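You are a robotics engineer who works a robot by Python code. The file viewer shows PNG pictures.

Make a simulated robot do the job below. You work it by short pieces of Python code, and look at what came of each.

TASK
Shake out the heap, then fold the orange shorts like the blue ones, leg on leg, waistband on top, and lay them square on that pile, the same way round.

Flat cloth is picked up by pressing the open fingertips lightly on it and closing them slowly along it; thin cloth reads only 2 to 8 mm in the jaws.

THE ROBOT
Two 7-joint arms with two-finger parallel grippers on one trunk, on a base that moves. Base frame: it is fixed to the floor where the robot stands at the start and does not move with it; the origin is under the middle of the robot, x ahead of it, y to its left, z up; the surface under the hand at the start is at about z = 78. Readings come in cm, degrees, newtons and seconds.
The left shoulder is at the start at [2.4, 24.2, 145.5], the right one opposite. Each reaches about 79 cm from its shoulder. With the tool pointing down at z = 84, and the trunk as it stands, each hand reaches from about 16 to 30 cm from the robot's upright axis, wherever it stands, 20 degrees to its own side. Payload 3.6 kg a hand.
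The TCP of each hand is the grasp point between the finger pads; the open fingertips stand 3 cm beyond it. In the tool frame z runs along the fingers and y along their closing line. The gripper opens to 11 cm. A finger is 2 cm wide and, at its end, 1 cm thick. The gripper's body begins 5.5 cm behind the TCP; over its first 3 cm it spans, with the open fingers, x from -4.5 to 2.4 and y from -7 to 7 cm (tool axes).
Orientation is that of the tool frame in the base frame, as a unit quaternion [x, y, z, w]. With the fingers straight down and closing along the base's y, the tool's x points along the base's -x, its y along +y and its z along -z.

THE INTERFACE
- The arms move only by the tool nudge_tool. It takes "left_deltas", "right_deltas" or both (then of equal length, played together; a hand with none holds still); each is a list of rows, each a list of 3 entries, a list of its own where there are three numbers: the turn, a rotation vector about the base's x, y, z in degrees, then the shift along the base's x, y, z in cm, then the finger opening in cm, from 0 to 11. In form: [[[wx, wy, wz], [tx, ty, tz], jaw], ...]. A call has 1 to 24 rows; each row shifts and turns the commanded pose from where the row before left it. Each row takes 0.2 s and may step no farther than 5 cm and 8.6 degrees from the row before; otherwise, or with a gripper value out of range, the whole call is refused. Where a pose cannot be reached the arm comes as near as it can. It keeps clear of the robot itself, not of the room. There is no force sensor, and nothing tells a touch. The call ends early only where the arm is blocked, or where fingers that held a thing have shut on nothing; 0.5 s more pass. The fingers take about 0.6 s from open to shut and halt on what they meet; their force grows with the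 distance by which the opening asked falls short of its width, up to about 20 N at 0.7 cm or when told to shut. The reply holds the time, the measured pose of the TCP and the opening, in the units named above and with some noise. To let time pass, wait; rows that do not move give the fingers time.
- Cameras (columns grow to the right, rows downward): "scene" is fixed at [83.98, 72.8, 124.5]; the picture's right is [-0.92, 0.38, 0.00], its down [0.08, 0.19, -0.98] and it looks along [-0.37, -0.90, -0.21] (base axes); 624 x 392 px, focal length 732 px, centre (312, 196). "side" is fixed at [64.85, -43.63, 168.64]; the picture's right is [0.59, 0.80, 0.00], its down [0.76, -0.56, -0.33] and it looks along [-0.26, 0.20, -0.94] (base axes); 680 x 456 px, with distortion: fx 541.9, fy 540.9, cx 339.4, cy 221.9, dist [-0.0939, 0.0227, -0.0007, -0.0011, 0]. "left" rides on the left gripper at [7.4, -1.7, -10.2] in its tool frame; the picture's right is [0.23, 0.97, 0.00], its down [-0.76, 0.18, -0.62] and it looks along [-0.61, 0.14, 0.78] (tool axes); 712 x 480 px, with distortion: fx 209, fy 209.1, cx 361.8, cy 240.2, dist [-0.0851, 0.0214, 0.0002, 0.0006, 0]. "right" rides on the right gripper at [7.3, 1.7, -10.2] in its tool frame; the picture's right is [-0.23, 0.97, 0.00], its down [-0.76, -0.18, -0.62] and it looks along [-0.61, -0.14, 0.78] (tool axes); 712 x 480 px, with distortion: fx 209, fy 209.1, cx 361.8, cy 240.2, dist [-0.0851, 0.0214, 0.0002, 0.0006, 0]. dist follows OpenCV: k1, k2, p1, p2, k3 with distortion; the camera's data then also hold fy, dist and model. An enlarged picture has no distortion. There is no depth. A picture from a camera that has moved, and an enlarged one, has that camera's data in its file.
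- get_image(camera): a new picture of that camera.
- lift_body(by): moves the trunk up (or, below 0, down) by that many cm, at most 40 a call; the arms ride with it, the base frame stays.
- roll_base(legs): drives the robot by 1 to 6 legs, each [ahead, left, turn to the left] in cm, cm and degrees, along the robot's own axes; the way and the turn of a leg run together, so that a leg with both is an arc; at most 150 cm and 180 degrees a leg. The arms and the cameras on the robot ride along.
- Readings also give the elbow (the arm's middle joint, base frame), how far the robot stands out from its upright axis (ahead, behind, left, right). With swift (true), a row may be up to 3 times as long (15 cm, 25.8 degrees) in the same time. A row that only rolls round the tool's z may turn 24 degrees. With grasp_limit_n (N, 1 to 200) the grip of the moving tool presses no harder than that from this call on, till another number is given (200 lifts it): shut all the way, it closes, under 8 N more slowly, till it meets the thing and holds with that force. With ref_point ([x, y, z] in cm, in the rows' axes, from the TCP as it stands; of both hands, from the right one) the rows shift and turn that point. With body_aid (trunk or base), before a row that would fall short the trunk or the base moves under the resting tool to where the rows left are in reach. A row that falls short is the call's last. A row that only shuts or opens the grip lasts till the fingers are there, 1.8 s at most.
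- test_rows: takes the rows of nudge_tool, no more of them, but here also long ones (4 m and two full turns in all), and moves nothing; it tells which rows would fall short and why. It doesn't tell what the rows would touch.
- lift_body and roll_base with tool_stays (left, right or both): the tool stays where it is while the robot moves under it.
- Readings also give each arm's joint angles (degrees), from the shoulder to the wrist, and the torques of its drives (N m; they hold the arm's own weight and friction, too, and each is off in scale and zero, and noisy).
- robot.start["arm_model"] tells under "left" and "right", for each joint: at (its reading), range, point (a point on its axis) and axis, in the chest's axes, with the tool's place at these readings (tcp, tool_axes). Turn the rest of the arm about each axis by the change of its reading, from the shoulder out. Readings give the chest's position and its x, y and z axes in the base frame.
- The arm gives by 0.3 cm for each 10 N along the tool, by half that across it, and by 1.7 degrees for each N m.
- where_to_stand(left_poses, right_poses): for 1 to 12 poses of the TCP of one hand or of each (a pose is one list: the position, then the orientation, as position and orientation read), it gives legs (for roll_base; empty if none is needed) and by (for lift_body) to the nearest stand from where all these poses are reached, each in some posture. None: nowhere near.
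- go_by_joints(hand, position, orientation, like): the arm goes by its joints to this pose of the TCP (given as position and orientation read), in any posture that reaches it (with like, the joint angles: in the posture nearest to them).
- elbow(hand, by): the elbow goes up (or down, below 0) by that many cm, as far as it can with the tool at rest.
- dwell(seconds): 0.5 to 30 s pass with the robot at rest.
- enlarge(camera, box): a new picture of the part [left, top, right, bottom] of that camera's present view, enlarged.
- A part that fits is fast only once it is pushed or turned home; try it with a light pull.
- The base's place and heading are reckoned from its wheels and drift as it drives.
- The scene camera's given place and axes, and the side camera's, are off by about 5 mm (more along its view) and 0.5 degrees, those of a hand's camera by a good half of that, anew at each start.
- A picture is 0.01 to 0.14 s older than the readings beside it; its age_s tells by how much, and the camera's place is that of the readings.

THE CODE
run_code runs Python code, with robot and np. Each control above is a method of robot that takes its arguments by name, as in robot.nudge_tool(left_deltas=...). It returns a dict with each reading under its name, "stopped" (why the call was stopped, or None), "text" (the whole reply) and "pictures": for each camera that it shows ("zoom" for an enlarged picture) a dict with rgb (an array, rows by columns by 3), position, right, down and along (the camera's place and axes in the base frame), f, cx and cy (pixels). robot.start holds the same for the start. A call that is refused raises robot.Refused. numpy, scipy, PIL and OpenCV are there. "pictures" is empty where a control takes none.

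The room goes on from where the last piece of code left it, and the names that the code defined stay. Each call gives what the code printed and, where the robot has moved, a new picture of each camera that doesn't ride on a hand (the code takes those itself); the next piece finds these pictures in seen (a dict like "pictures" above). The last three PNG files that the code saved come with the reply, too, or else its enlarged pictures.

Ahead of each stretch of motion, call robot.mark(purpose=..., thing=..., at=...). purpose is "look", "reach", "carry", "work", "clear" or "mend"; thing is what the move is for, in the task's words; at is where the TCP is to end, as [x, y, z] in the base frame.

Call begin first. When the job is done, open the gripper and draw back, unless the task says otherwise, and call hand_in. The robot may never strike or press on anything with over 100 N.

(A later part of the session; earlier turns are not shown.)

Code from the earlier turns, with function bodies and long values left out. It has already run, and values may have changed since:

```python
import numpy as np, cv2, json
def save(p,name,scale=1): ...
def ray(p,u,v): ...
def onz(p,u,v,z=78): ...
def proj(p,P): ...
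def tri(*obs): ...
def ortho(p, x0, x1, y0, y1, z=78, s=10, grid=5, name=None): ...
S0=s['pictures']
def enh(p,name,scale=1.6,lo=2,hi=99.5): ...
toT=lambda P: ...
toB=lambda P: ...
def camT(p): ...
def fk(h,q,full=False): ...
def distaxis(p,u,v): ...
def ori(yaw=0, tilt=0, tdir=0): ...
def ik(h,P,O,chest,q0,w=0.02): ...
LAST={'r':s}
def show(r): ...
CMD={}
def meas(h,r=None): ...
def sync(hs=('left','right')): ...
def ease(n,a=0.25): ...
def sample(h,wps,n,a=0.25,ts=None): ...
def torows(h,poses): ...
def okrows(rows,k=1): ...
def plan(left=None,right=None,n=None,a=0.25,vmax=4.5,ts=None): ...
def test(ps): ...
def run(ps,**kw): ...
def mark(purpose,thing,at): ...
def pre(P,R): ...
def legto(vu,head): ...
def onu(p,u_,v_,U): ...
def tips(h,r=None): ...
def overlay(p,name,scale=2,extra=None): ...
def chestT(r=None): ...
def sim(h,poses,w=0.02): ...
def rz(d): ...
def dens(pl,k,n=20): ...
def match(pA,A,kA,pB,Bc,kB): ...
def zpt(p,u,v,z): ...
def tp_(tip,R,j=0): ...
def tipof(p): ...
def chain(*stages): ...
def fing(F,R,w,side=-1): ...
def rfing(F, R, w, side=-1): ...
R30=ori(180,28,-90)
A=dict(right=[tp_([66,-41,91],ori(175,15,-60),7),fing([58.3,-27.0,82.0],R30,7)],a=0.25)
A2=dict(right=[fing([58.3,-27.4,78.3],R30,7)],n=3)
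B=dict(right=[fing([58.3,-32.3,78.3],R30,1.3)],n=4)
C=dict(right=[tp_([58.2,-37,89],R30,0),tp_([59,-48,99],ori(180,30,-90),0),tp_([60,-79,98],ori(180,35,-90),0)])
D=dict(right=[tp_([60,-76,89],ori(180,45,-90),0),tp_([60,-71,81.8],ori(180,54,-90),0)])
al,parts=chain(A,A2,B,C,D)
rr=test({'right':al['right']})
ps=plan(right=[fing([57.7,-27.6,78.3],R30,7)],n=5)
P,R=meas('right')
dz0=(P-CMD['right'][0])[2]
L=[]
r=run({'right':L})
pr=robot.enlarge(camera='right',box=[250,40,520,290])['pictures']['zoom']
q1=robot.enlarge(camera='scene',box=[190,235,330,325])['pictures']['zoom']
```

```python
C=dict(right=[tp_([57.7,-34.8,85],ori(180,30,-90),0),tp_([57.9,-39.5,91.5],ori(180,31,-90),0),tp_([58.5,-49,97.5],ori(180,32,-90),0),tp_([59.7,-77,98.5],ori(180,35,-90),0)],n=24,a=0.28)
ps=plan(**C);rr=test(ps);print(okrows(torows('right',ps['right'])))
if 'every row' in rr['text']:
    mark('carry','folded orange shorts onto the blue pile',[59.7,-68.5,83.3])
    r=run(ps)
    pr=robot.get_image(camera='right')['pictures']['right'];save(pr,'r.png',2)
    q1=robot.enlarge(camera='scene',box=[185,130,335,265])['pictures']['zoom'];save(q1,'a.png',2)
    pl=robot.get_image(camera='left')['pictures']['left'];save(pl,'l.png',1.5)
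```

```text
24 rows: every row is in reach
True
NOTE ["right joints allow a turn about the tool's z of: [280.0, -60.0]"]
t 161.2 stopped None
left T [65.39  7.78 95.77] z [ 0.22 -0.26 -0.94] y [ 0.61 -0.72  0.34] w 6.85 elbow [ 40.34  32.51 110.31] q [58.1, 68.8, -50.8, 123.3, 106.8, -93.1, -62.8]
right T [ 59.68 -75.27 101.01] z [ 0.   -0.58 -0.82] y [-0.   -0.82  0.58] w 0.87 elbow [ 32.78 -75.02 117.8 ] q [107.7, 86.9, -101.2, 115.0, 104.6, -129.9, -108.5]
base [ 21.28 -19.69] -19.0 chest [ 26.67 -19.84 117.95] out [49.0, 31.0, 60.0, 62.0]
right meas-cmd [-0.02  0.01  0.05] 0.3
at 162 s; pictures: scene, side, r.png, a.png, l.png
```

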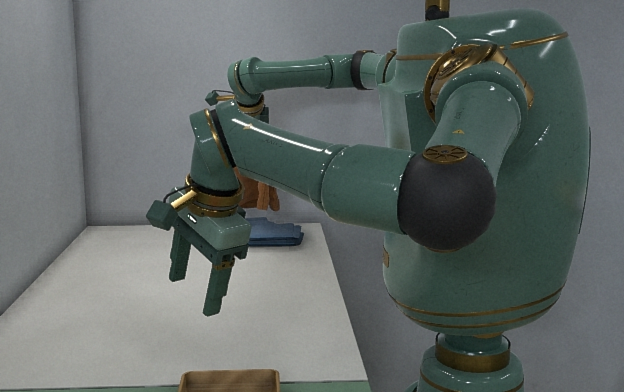

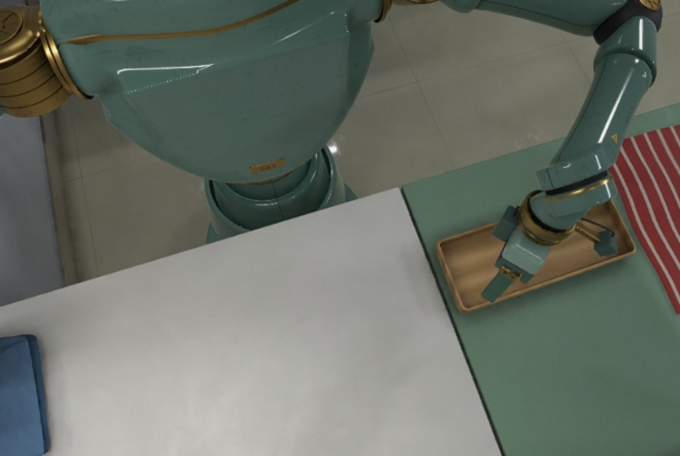

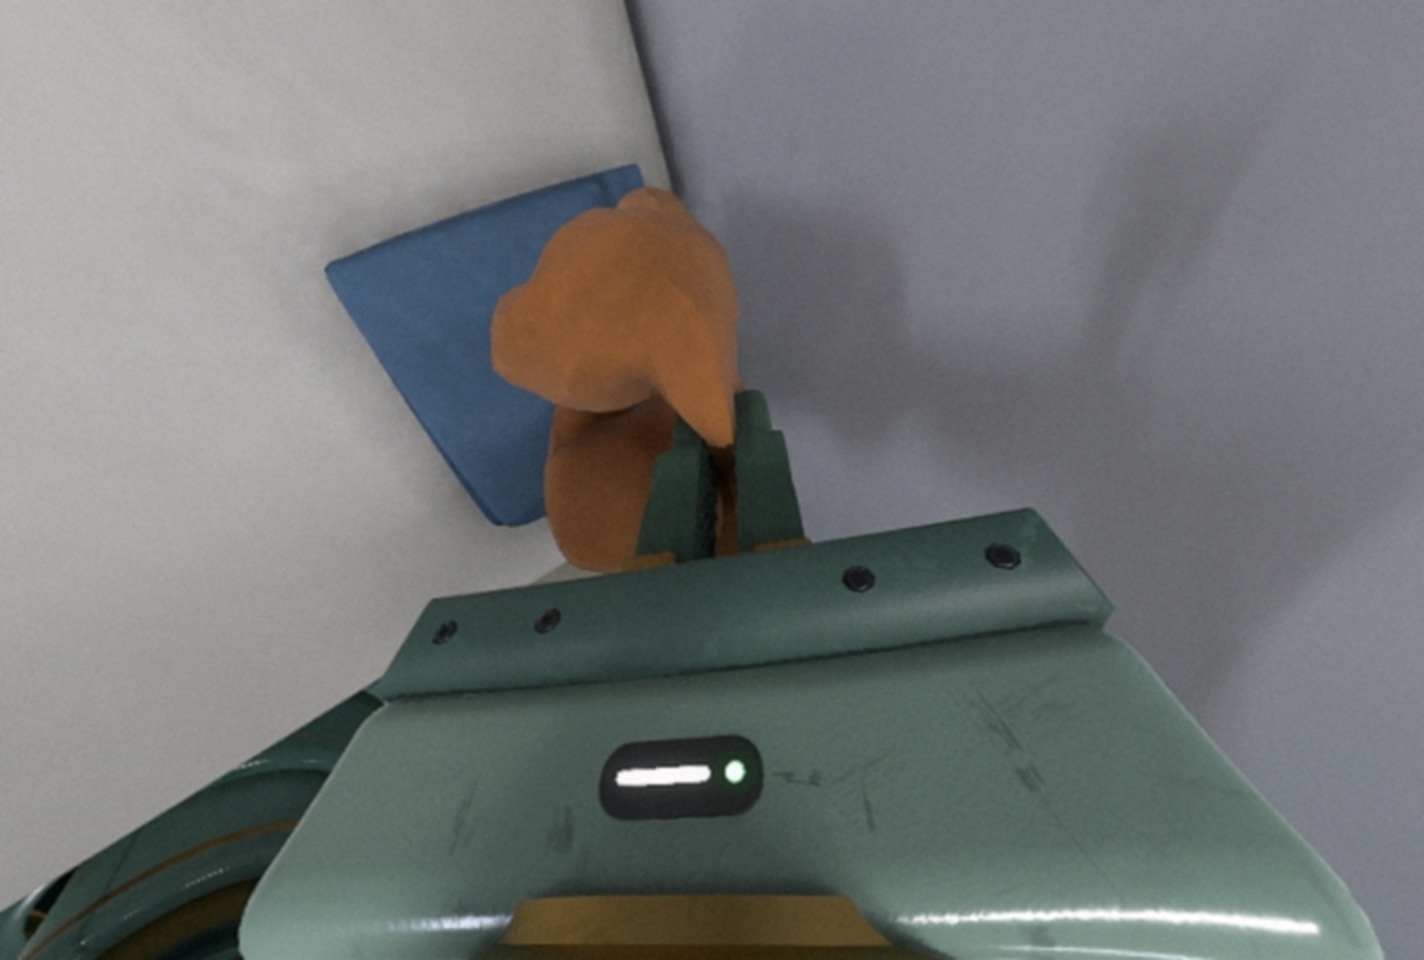

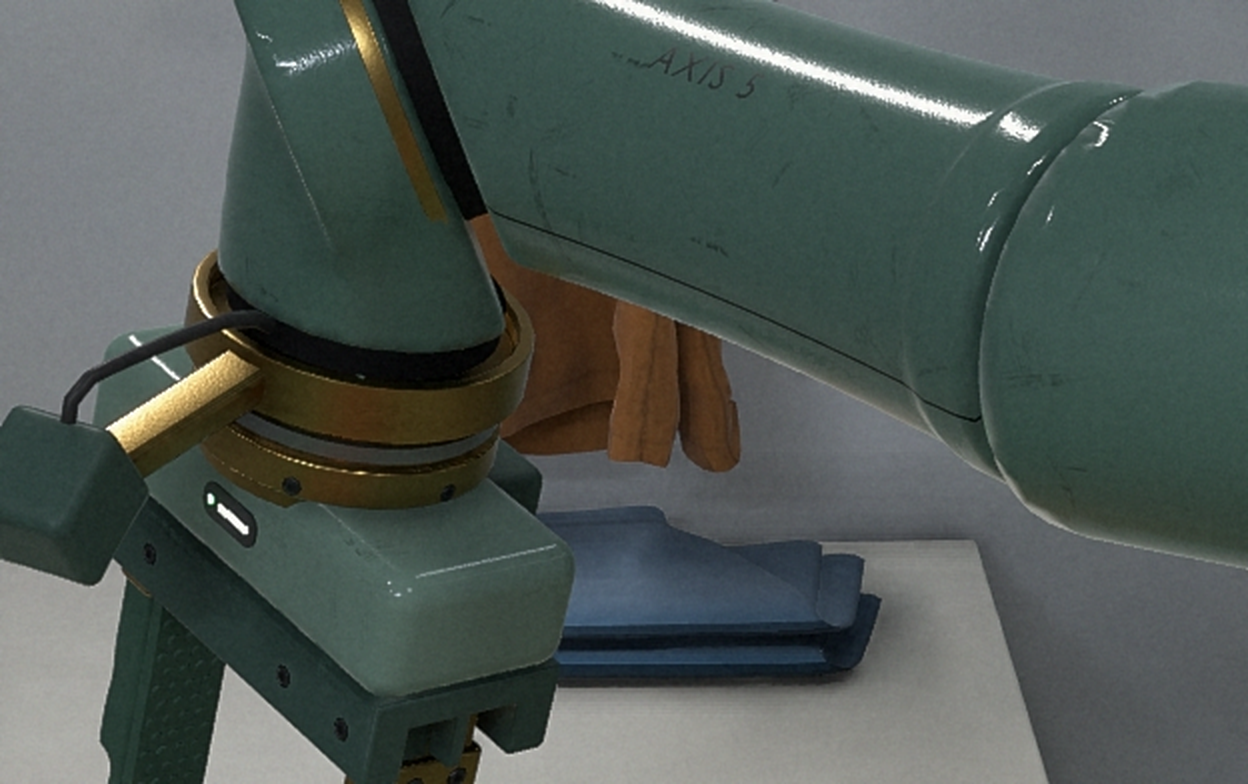

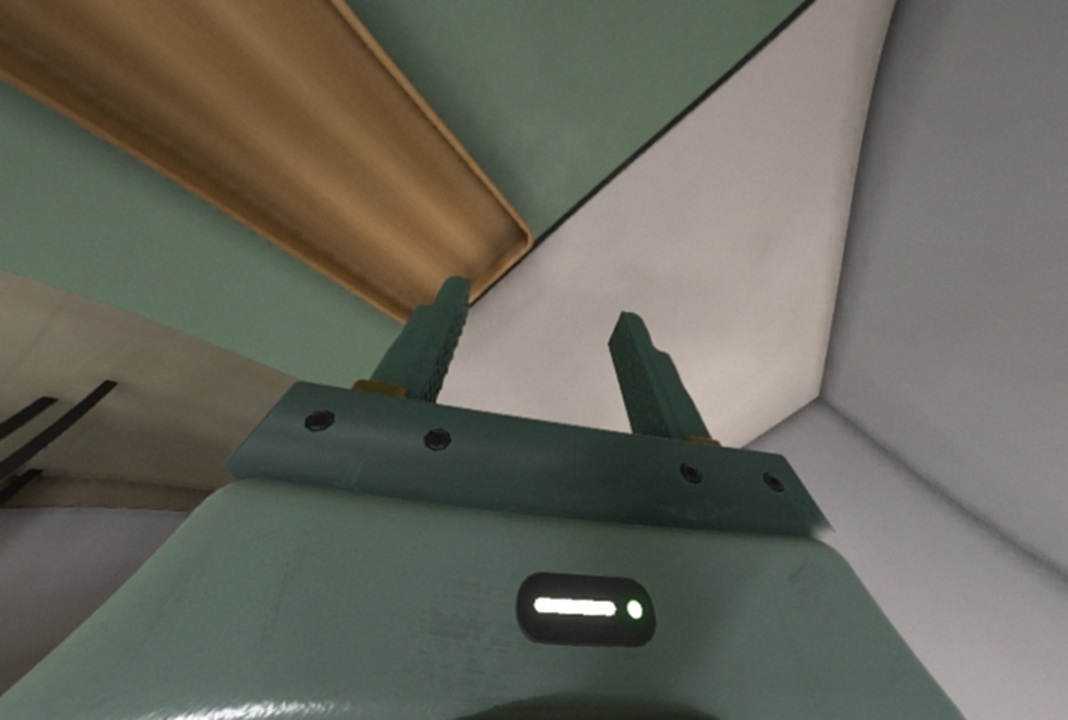

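```python
Lw=[tp_([38,36,90],ori(-100,5,45),7)]
ps=plan(left=Lw,a=0.3);rr=test(ps)
for (q,e,el),p in list(zip(sim('left',ps['left']),ps['left']))[2::3]: print(tipof(p).round(0),q.round(0),round(e,2),el.round(0))
Lw=[tp_([55,27,92],ori(-115,12,0),7),tp_([36,38,89],ori(-85,5,45),7)]
ps=plan(left=Lw,a=0.3);rr=test(ps)
for (q,e,el),p in list(zip(sim('left',ps['left']),ps['left']))[2::3]: print(tipof(p).round(0),q.round(0),round(e,2),el.round(0))
```

```text
12 rows: every row is in reach
[61. 12. 92.] [ 53.  83. -51. 130. 106. -85. -62.] 0.0 [ 35.  35. 115.]
[52. 22. 91.] [ 52. 110. -64. 137. 103. -65. -70.] 0.0 [ 24.  35. 125.]
[43. 31. 90.] [ 55. 128. -81. 133. 104. -55. -83.] 0.0 [ 17.  31. 130.]
[38. 36. 90.] [ 56. 133. -88. 128. 105. -52. -89.] 0.0 [ 15.  29. 131.]
14 rows: every row is in reach
[64. 13. 93.] [ 55.  80. -50. 125. 107. -88. -65.] 0.0 [ 36.  35. 114.]
[58. 24. 92.] [ 52. 103. -57. 127. 105. -72. -71.] 0.0 [ 27.  35. 122.]
[49. 32. 91.] [ 53. 120. -72. 127. 105. -59. -75.] 0.0 [ 21.  33. 128.]
[39. 37. 90.] [ 55. 131. -88. 125. 106. -51. -80.] 0.0 [ 16.  30. 130.]
at 162 s; pictures: scene, side
```

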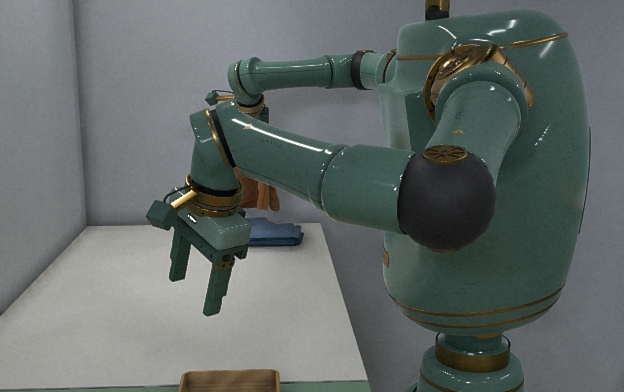

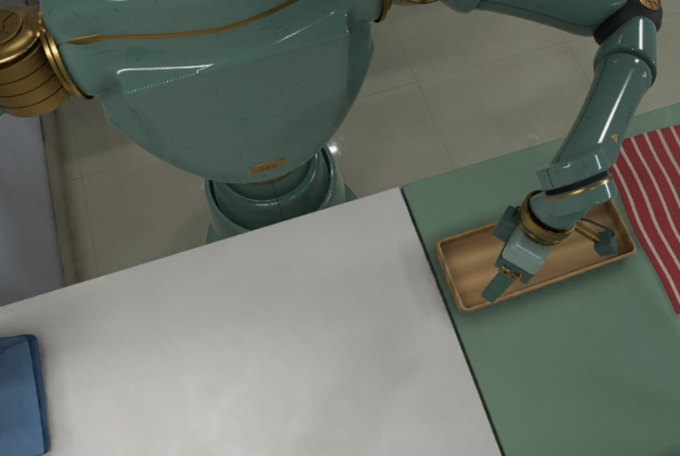

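```python
Lw=[tp_([41,34,90],ori(-130,5,45),7)]
ps=plan(left=Lw,a=0.3);rr=test(ps)
if 'every row' in rr['text']:
    mark('look','orange shorts over the pile: left arm out of the camera view',Lw[-1][0])
    r=run(ps)
    q1=robot.enlarge(camera='scene',box=[195,130,325,260])['pictures']['zoom'];enh(q1,'a.png',2.4)
    pr=robot.enlarge(camera='right',box=[200,70,420,300])['pictures']['zoom'];enh(pr,'r.png',2)
```

```text
11 rows: every row is in reach
NOTE ["left joints allow a turn about the tool's z of: [60.0, -350.0]"]
t 165.0 stopped None
left T [40.73 33.82 93.02] z [ 0.06  0.06 -1.  ] y [ 0.77 -0.64  0.01] w 6.85 elbow [ 17.28  30.45 130.39] q [52.7, 129.0, -82.1, 130.0, 103.2, -54.2, -110.1]
right T [ 59.66 -75.23 101.01] z [ 0.   -0.58 -0.82] y [-0.   -0.82  0.58] w 0.87 elbow [ 32.78 -75.02 117.69] q [107.9, 87.0, -101.1, 115.1, 104.9, -130.3, -108.3]
base [ 21.28 -19.69] -19.0 chest [ 26.69 -19.82 117.82] out [49.0, 31.0, 62.0, 62.0]
left meas-cmd [-0.08  0.    0.03] 0.1
at 165 s; pictures: scene, side, a.png, r.png
```

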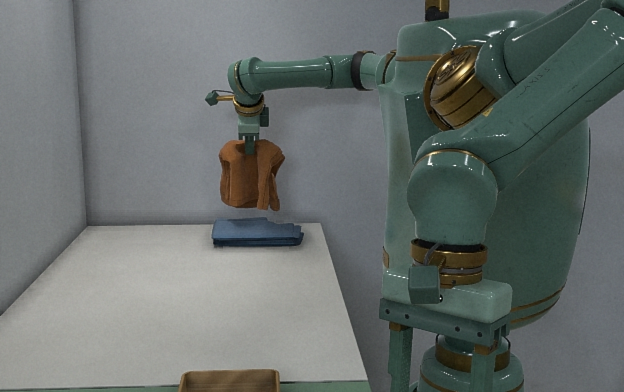

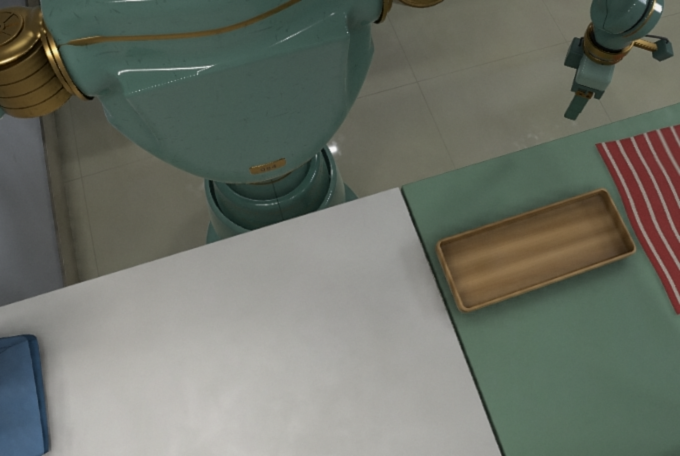

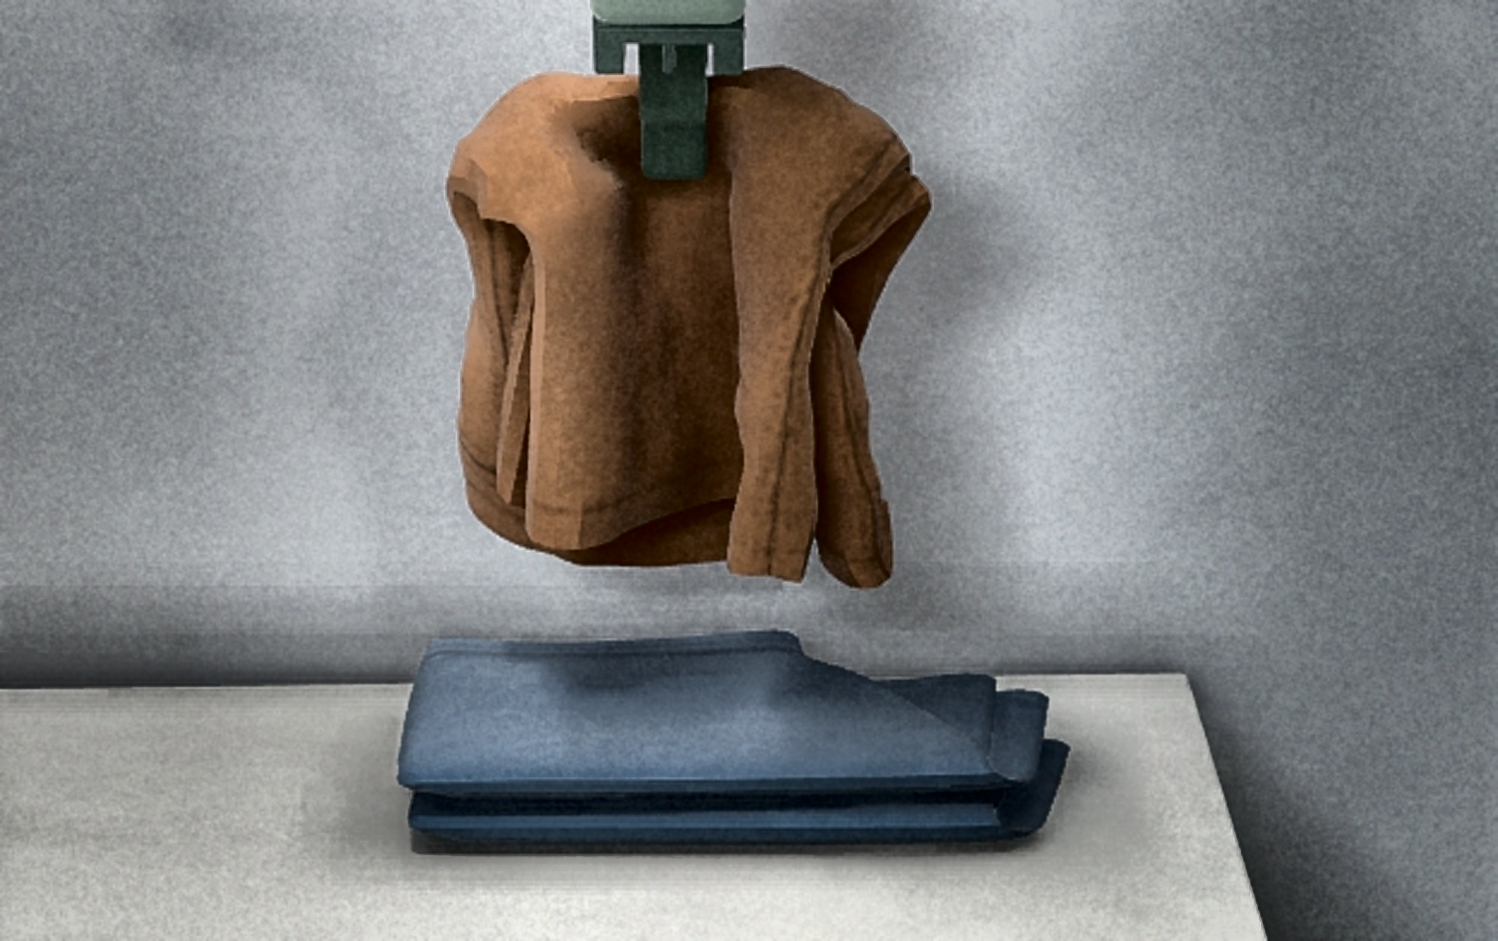

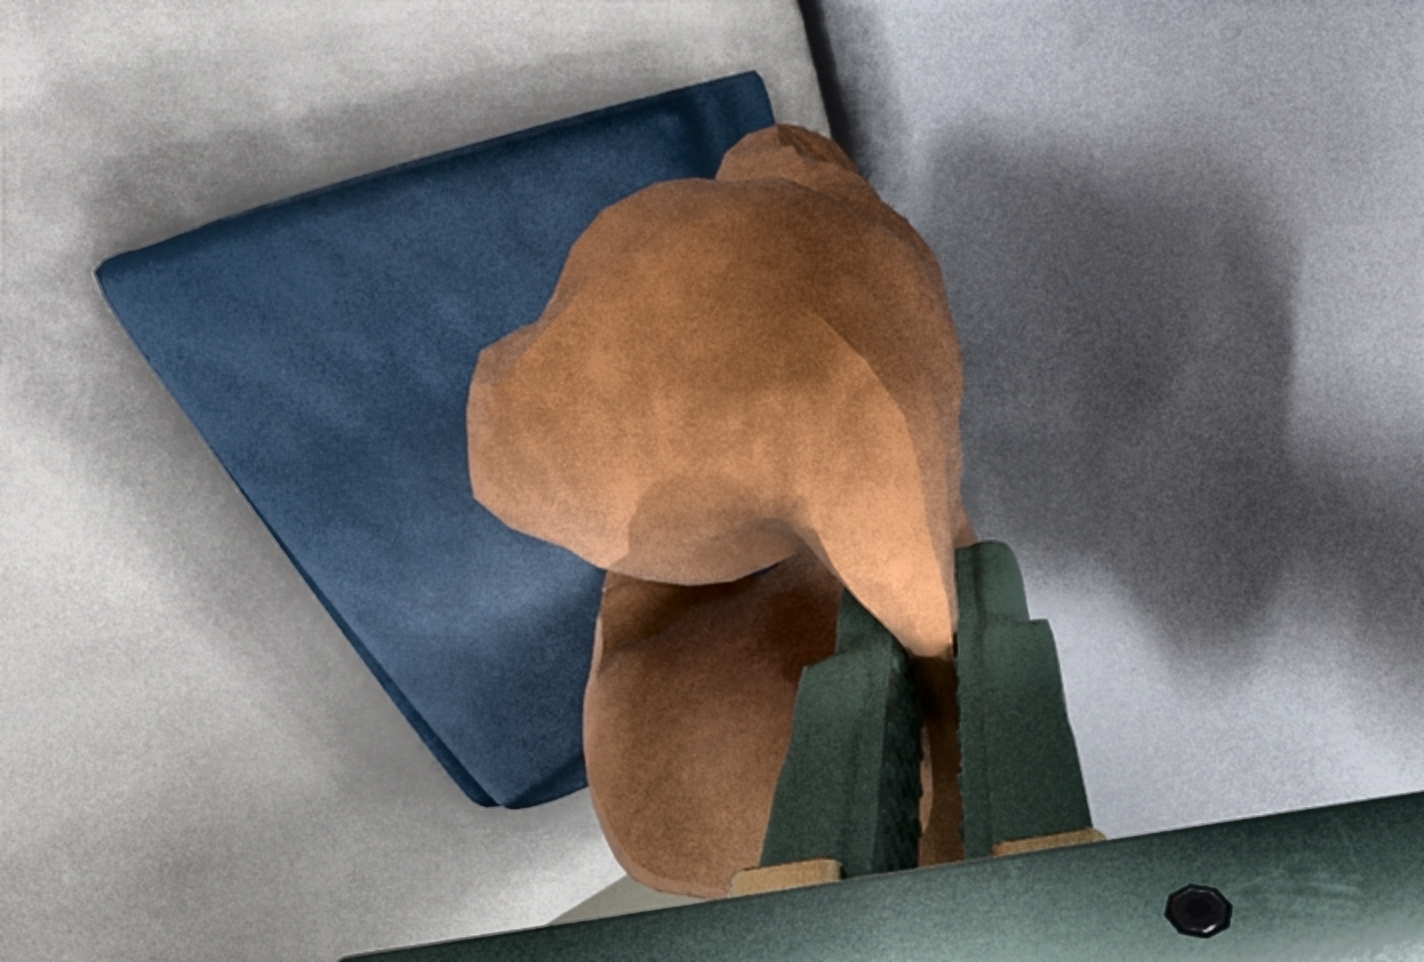

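```python
ps=plan(right=[tp_([59.7,-75,98.5],ori(180,8,90),0)],a=0.3,n=9);rr=test(ps)
for (q,e,el),p in list(zip(sim('right',ps['right']),ps['right']))[2::3]: print(tipof(p).round(0),q.round(0),round(e,2),el.round(0))
if 'every row' in rr['text']:
    mark('carry','folded orange shorts onto the blue pile',[59.7,-68.5,83.3])
    r=run(ps)
    q1=robot.enlarge(camera='scene',box=[195,130,325,260])['pictures']['zoom'];enh(q1,'a.png',2.4)
    pr=robot.enlarge(camera='right',box=[240,50,500,300])['pictures']['zoom'];enh(pr,'r.png',2)
```

```text
9 rows: every row is in reach
[ 60. -76.  98.] [ 110.   89.  -99.  110.  112. -123. -119.] 0.0 [ 32. -75. 118.]
[ 60. -76.  98.] [ 111.   90.  -97.   99.  126. -118. -133.] 0.0 [ 31. -75. 118.]
[ 60. -75.  98.] [ 111.   90.  -97.   91.  137. -117. -140.] 0.0 [ 31. -75. 118.]
NOTE ["right joints allow a turn about the tool's z of: [310.0, -30.0]"]
t 167.3 stopped None
left T [40.77 33.8  93.02] z [ 0.06  0.06 -1.  ] y [ 0.77 -0.64  0.01] w 6.85 elbow [ 17.34  30.57 130.39] q [52.6, 129.0, -82.0, 129.9, 103.2, -54.2, -110.1]
right T [ 59.67 -75.41 101.5 ] z [ 0.01  0.14 -0.99] y [-0.   -0.99 -0.14] w 0.84 elbow [ 30.83 -75.26 117.79] q [108.5, 90.5, -94.4, 91.4, 136.8, -116.4, -140.0]
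base [ 21.28 -19.69] -19.0 chest [ 26.69 -19.83 117.82] out [49.0, 31.0, 62.0, 64.0]
right meas-cmd [-0.03  0.01  0.03] 0.4
at 168 s; pictures: scene, side, a.png, r.png
```

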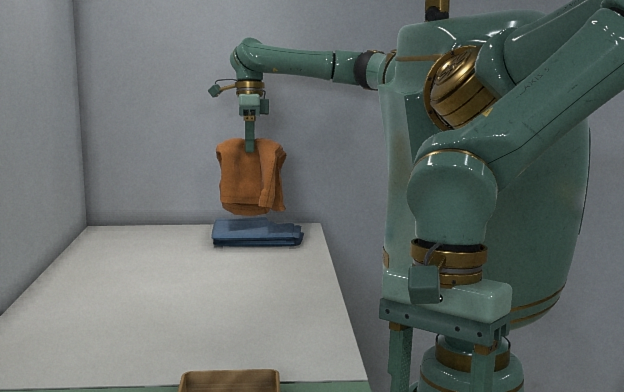

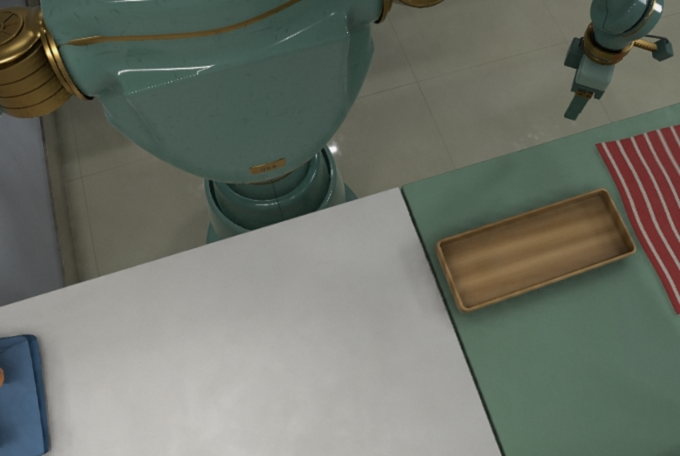

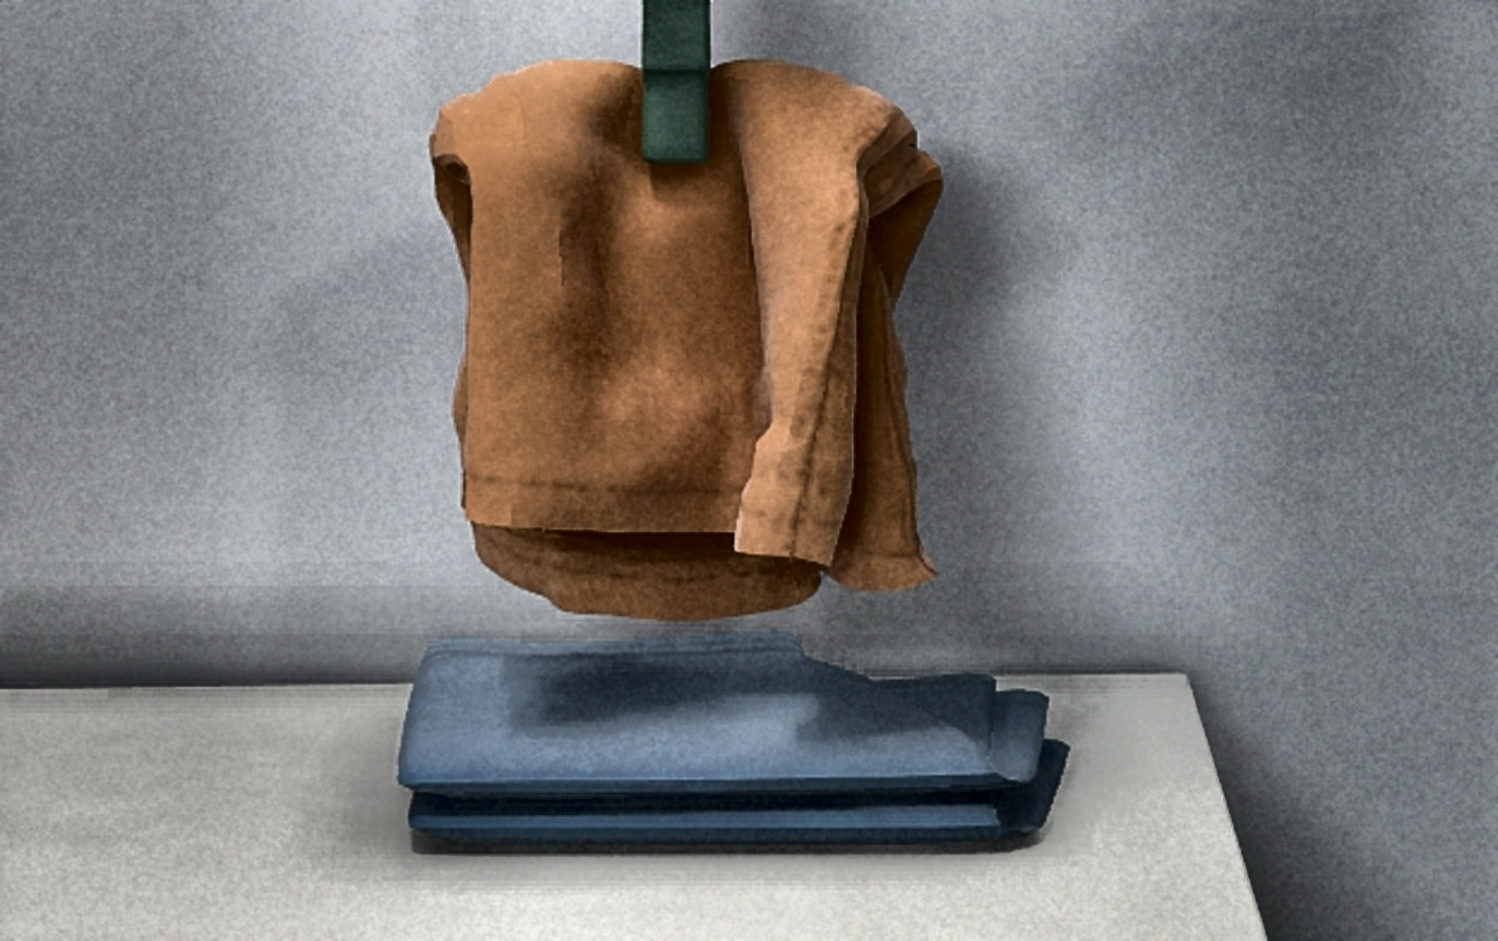

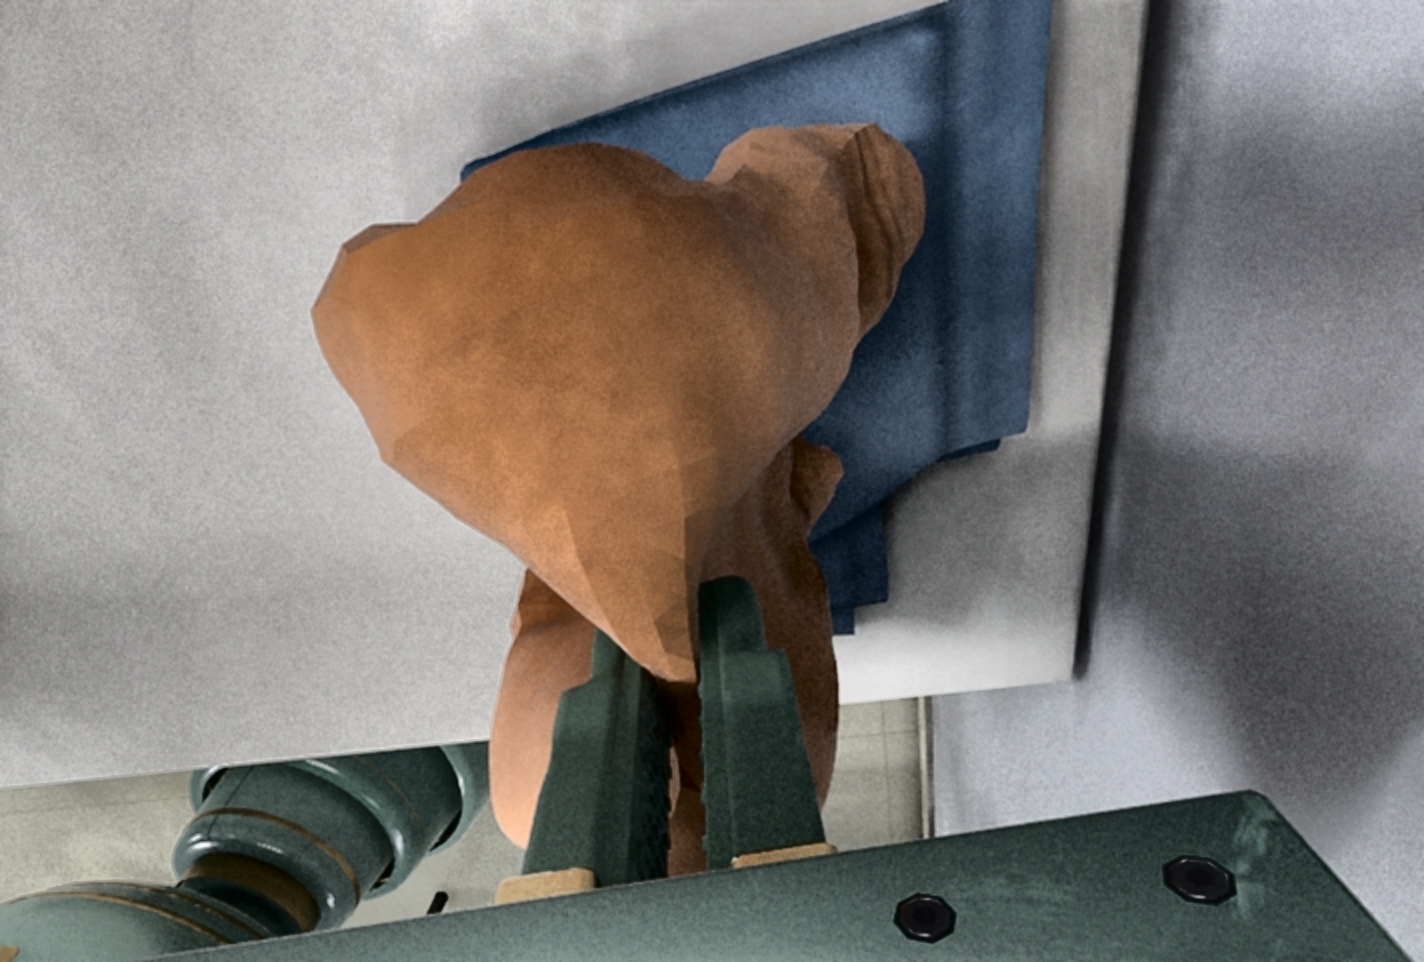

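```python
r1=robot.enlarge(camera='scene',box=[195,110,345,260]); pz=r1['pictures']['zoom']; save(pz,'a_scene.png',1)
r2=robot.get_image(camera='right'); ph=r2['pictures']['right']; save(ph,'a_right.png',1.5)
r3=robot.get_image(camera='side'); ps_=r3['pictures']['side']; save(ps_,'a_side.png',1.5)
print(r2['text'][:1500])
print(tips('right'))
```

```text
taken
[[[ 58.69 -74.58  98.58]
  [ 60.69 -74.58  98.59]
  [ 60.69 -73.59  98.73]
  [ 58.69 -73.59  98.72]]

 [[ 58.69 -75.41  98.47]
  [ 60.69 -75.41  98.48]
  [ 60.69 -76.4   98.34]
  [ 58.69 -76.4   98.33]]]
at 169 s; pictures: a_scene.png, a_right.png, a_side.png
```

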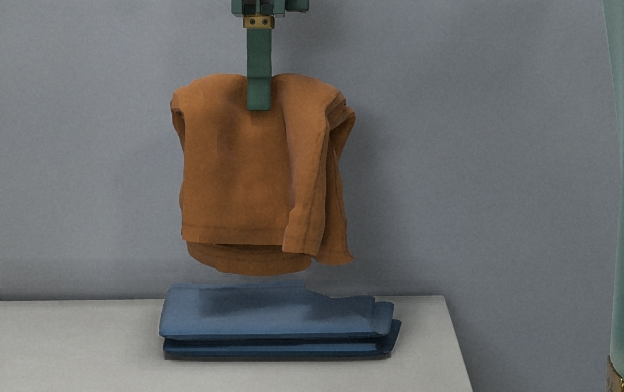

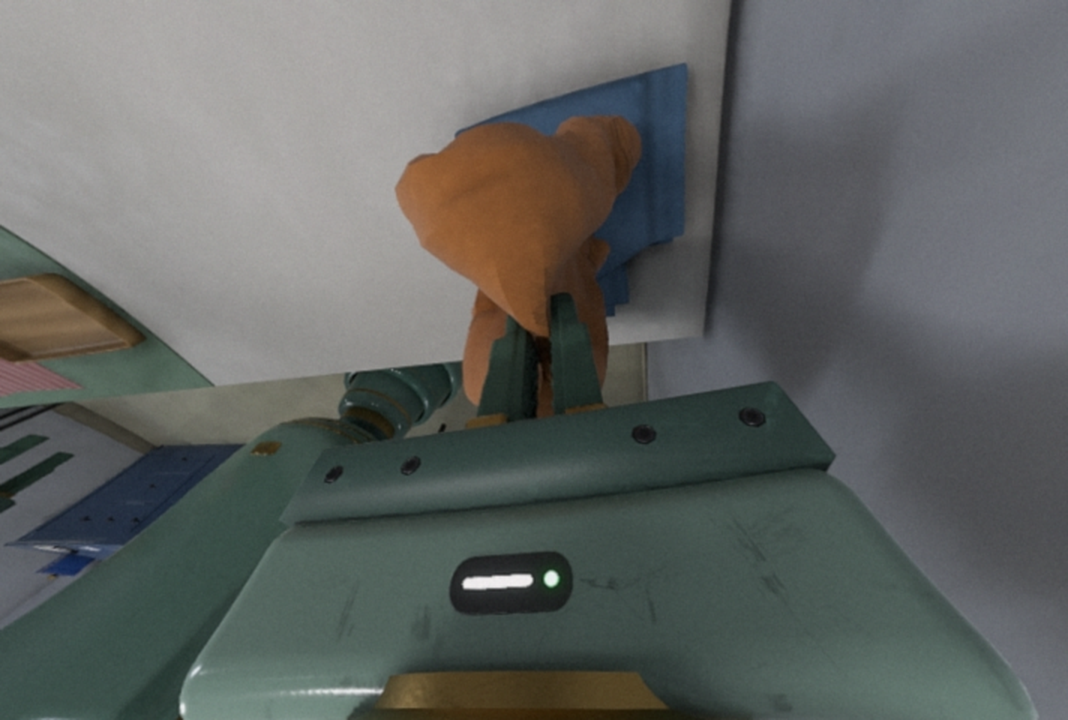

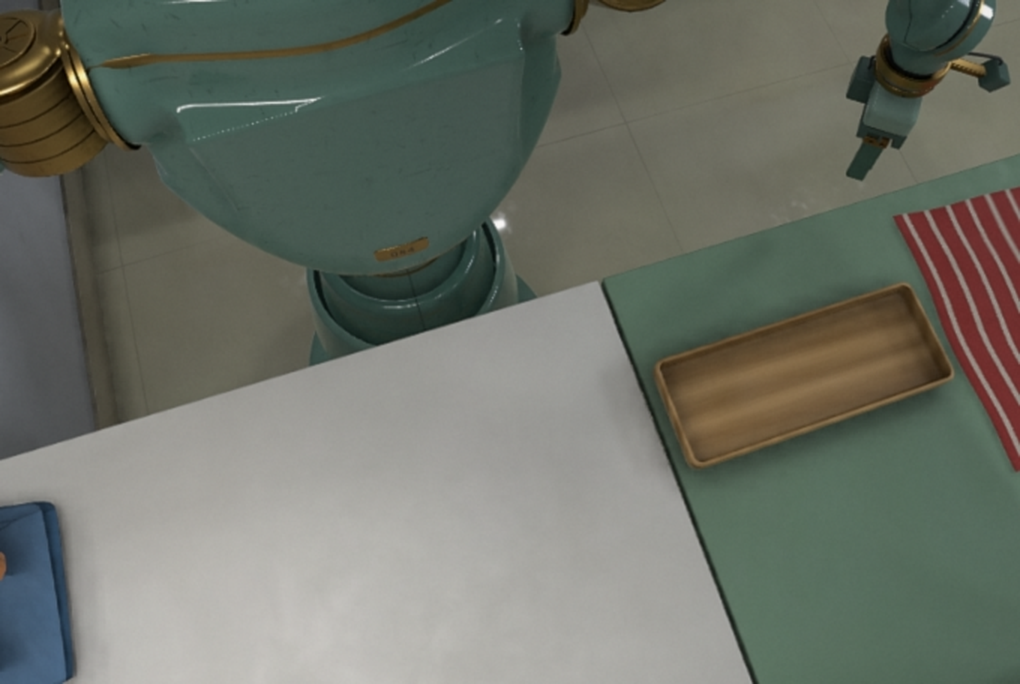

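```python
import cv2
cz=camT(pz); ch=camT(ph)
print({k:(np.round(v,2) if k!='rgb' else v.shape) for k,v in cz.items() if k in('position','right','down','along','f','cx','cy','rgb')})
print({k:(np.round(v,2) if k!='rgb' else v.shape) for k,v in ch.items() if k in('position','right','down','along','f','cx','cy','rgb')})
rz=robot.enlarge(camera='right',box=[230,20,490,300]); phz=rz['pictures']['zoom']; chz=camT(phz)
def projT(c,P):
    d=np.array(P,float)-np.array(c['position']); z=d@np.array(c['along'])
    return np.array([c['cx']+c['f']*(d@np.array(c['right']))/z, c['cy']+c.get('fy',c['f'])*(d@np.array(c['down']))/z])
def rayT(c,x,y):
    d=np.array(c['along'])+np.array(c['right'])*(x-c['cx'])/c['f']+np.array(c['down'])*(y-c['cy'])/c.get('fy',c['f'])
    return np.array(c['position'],float),d
def atu(c,x,y,u):
    o,d=rayT(c,x,y); return o+d*(u-o[1])/d[1]
img=np.ascontiguousarray(cv2.resize(phz['rgb'],None,fx=2,fy=2,interpolation=cv2.INTER_CUBIC))
img=np.clip(img.astype(float)*1.4,0,255).astype(np.uint8)
pts={'foldfar':(171,100),'hemfar':(183,240),'waistfar':(188,258),'waistmid':(250,275),'hemroot':(283,250),'flange':(322,254),'nearc':(353,260),'foldnear':(354,115)}
for (k,(x,y)),col in zip(pts.items(),[(255,0,0),(0,255,0),(0,255,255),(255,255,0),(255,0,255),(255,255,255),(0,0,255),(0,0,0)]):
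    for u in range(-84,-65,2):
        P=atu(cz,x,y,u); q=projT(chz,P)*2
        cv2.circle(img,(int(q[0]),int(q[1])),3,col,-1)
        if u in(-80,-74,-68): cv2.putText(img,f'{u}',(int(q[0])+3,int(q[1])-4),cv2.FONT_HERSHEY_SIMPLEX,0.4,col,1)
    print(k,np.round(atu(cz,x,y,-75),1))
from PIL import Image
Image.fromarray(img).save('b.png')
```

```text
{'position': array([ 55.87,  96.08, 124.5 ]), 'right': array([-1.  ,  0.06,  0.  ]), 'down': array([ 0.01,  0.21, -0.98]), 'along': array([-0.06, -0.98, -0.21]), 'f': np.float64(1911.6), 'cx': np.float64(421.8), 'cy': np.float64(224.7), 'rgb': (392, 624, 3)}
{'position': array([ 67.07, -78.41, 111.41]), 'right': array([-0.23, -0.96, -0.13]), 'down': array([-0.77,  0.09,  0.64]), 'along': array([-0.6 ,  0.25, -0.76]), 'f': np.float64(209.0), 'cx': np.float64(361.8), 'cy': np.float64(240.2), 'rgb': (480, 712, 3)}
foldfar [ 67.8 -75.   99.7]
hemfar [ 67.1 -75.   86.8]
waistfar [ 66.6 -75.   85.1]
waistmid [ 61.  -75.   83.4]
hemroot [ 58.  -75.   85.7]
flange [ 54.4 -75.   85.3]
nearc [ 51.6 -75.   84.7]
foldnear [ 51.4 -75.   98.1]
at 169 s; pictures: b.png
```

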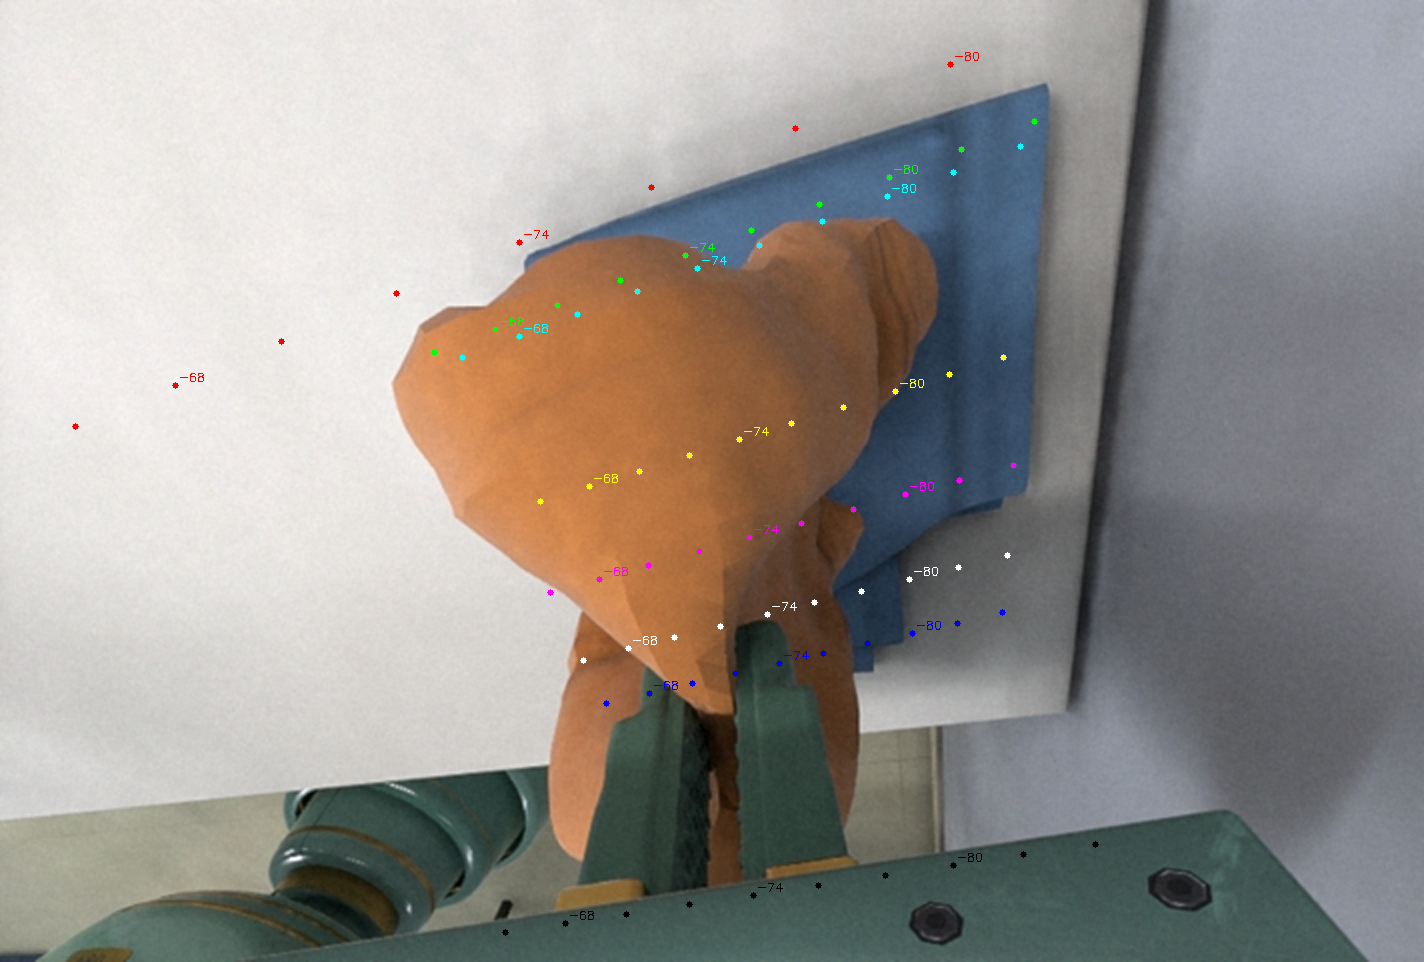

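```python
r1=robot.enlarge(camera='scene',box=[205,150,309,215]); pz2=r1['pictures']['zoom']; enh(pz2,'c1.png',2.0)
r1=robot.enlarge(camera='side',box=[0,330,114,406]); pz3=r1['pictures']['zoom']; enh(pz3,'c2.png',1.2)
cs=camT(pz3)
print(cs['position'])
for z in (86,90,99):
    for x,y in [(0,250),(20,250)]:
        print(z,np.round(zpt(cs,x,y,z),1))
```

```text
[ 75.49 -20.27 168.64]
86 [ 55.4 -68.5  86. ]
86 [ 55.6 -68.   86. ]
90 [ 56.4 -66.2  90. ]
90 [ 56.5 -65.7  90. ]
99 [ 58.6 -60.9  99. ]
99 [ 58.7 -60.5  99. ]
at 169 s; pictures: c1.png, c2.png
```

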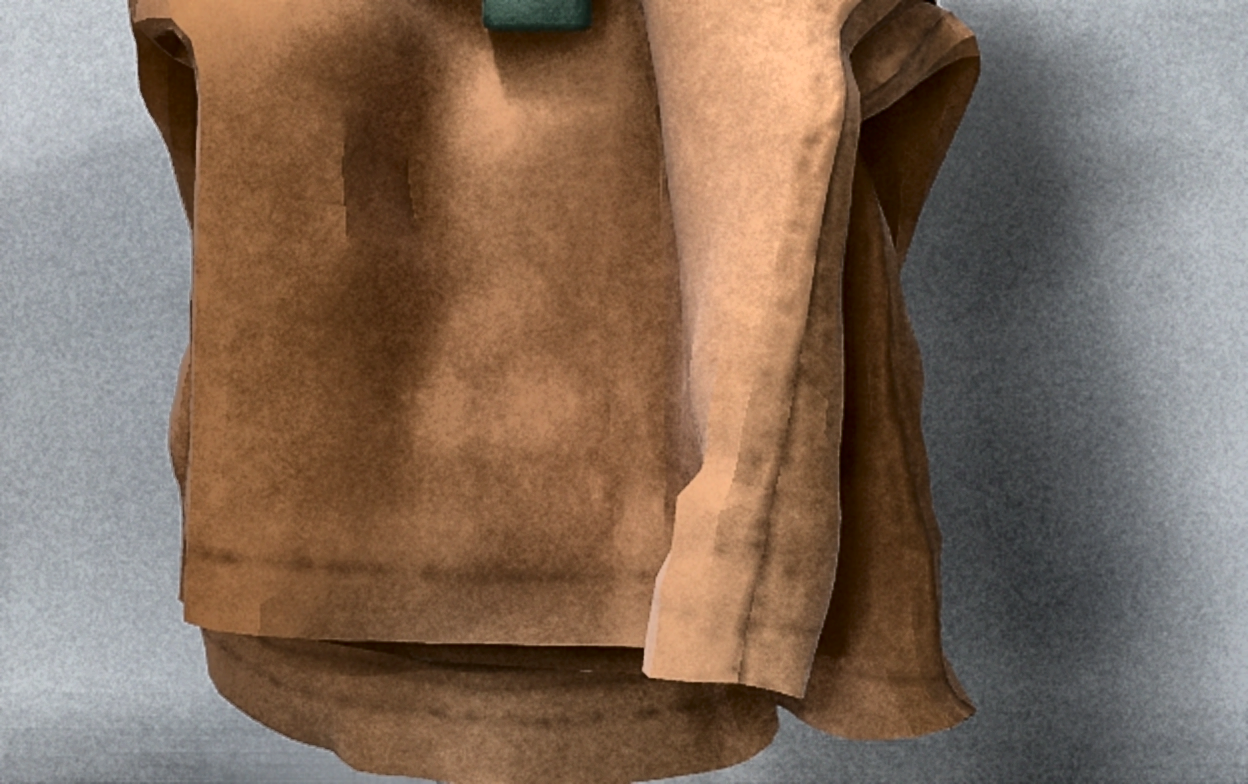

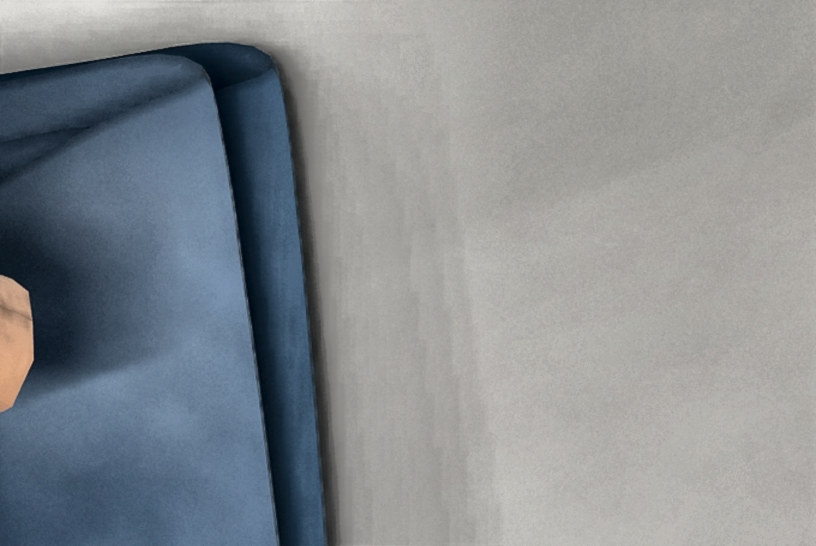

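```python
for nm,(x,y),z in [('tab far',(1148,0),77.8),('tab near',(1068,710),77.8),('floor',(943,735),0),('floor2',(943,825),0),('skirt',(935,735),0),('skirt top',(943,735),8),('blue FR',(1047,85),80.2),('blue NR',(1027,490),80.2),('blue FL',(526,258),80.0),('barR',(1228,812),108),('barR2',(1228,812),107)]:
    print(nm,np.round(zpt(chz,x/2,y/2,z),1))
print(np.round(CMD['right'][0],2),CMD['right'][2])
print(LAST['r']['text'][:1500])
```

```text
tab far [ 69.9 -88.7  77.8]
tab near [ 41.9 -88.6  77.8]
floor [-19.3 -89.5   0. ]
floor2 [-44.8 -88.9   0. ]
skirt [-19.1 -88.    0. ]
skirt top [-13.1 -88.7   8. ]
blue FR [ 68.5 -85.3  80.2]
blue NR [ 55.8 -85.3  80.2]
blue FL [ 68.3 -66.5  80. ]
barR [ 63.6 -80.4 108. ]
barR2 [ 62.6 -81.  107. ]
[ 59.7  -75.42 101.47] 0.0
time_s: 167.3
left_position: [49.52, 18.77, 93.02]
left_orientation: [0.962, 0.268, 0.044, -0.008]
left_width: 6.85
left_joint angles: [52.6, 129.0, -82.0, 129.9, 103.2, -54.2, -110.1]
left_joint torques: [-0.64, 8.36, 4.68, -0.83, -0.12, 0.04, 0.09]
left_elbow: [26.31, 23.3, 130.39]
right_position: [32.03, -90.67, 101.5]
right_orientation: [0.984, -0.164, 0.014, -0.067]
right_width: 0.84
right_joint angles: [108.5, 90.5, -94.4, 91.4, 136.8, -116.4, -140.0]
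right_joint torques: [6.67, -2.09, 7.55, 0.33, 0.17, 0.13, -0.08]
right_elbow: [4.79, -81.19, 117.79]
right joints allow a turn about the tool's z of: [310.0, -30.0]
trunk travel left (down, up): [-29.1, 47.2]
robot x, y, heading: [13.76, -25.52, -19.0]
stands out: [49.0, 31.0, 62.0, 64.0]
chest position: [18.83, -27.41, 117.82]
chest axes: [[0.9321, -0.3272, -0.1555], [0.3313, 0.9435, 0.0002], [0.1467, -0.0517, 0.9878]]
at 169 s; pictures: none, as the robot has not moved
```

```python
mark('carry','orange shorts onto the blue pile',(59.7,-70.2,84))
ps=plan(right=[tp_((58.6,-80.0,97.7),ori(180,0,-90),0),tp_((57.8,-82.0,94.8),ori(180,3,-90),0)],n=8)
rr=test(ps); print(rr['text'][:300])
assert 'every row' in rr['text']
r=run(ps); show(r)
print(LAST['r']['stands out'], np.round(toT(LAST['r']['right_elbow']),1))
r1=robot.enlarge(camera='scene',box=[185,150,345,250]); pz=r1['pictures']['zoom']; enh(pz,'a_scene.png',1.6)
rz=robot.enlarge(camera='right',box=[230,20,490,300]); phz=rz['pictures']['zoom']; enh(phz,'a_right.png',1.4)
```

```text
8 rows: every row is in reach
every row is in reach
NOTE ["right joints allow a turn about the tool's z of: [320.0, -20.0]"]
t 170.8 stopped None
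left T [40.78 33.8  93.02] z [ 0.06  0.06 -1.  ] y [ 0.77 -0.64  0.01] w 6.85 elbow [ 17.34  30.57 130.39] q [52.6, 129.0, -82.0, 129.9, 103.2, -54.2, -110.1]
right T [ 57.74 -81.78  97.8 ] z [ 0.   -0.05 -1.  ] y [ 0.   -1.    0.05] w 0.84 elbow [ 29.27 -75.29 117.29] q [103.9, 93.5, -95.9, 88.9, 121.0, -107.6, -150.6]
base [ 21.28 -19.69] -19.0 chest [ 26.7  -19.82 117.82] out [47.0, 31.0, 62.0, 67.0]
right meas-cmd [-0.06  0.06  0.  ] 0.2
t 170.8 stopped None
left T [40.78 33.8  93.02] z [ 0.06  0.06 -1.  ] y [ 0.77 -0.64  0.01] w 6.85 elbow [ 17.34  30.57 130.39] q [52.6, 129.0, -82.0, 129.9, 103.2, -54.2, -110.1]
right T [ 57.74 -81.78  97.8 ] z [ 0.   -0.05 -1.  ] y [ 0.   -1.    0.05] w 0.84 elbow [ 29.27 -75.29 117.29] q [103.9, 93.5, -95.9, 88.9, 121.0, -107.6, -150.6]
base [ 21.28 -19.69] -19.0 chest [ 26.7  -19.82 117.82] out [47.0, 31.0, 62.0, 67.0]
[47.0, 31.0, 62.0, 67.0] [ 29.3 -75.3 117.3]
at 172 s; pictures: scene, side, a_scene.png, a_right.png
```

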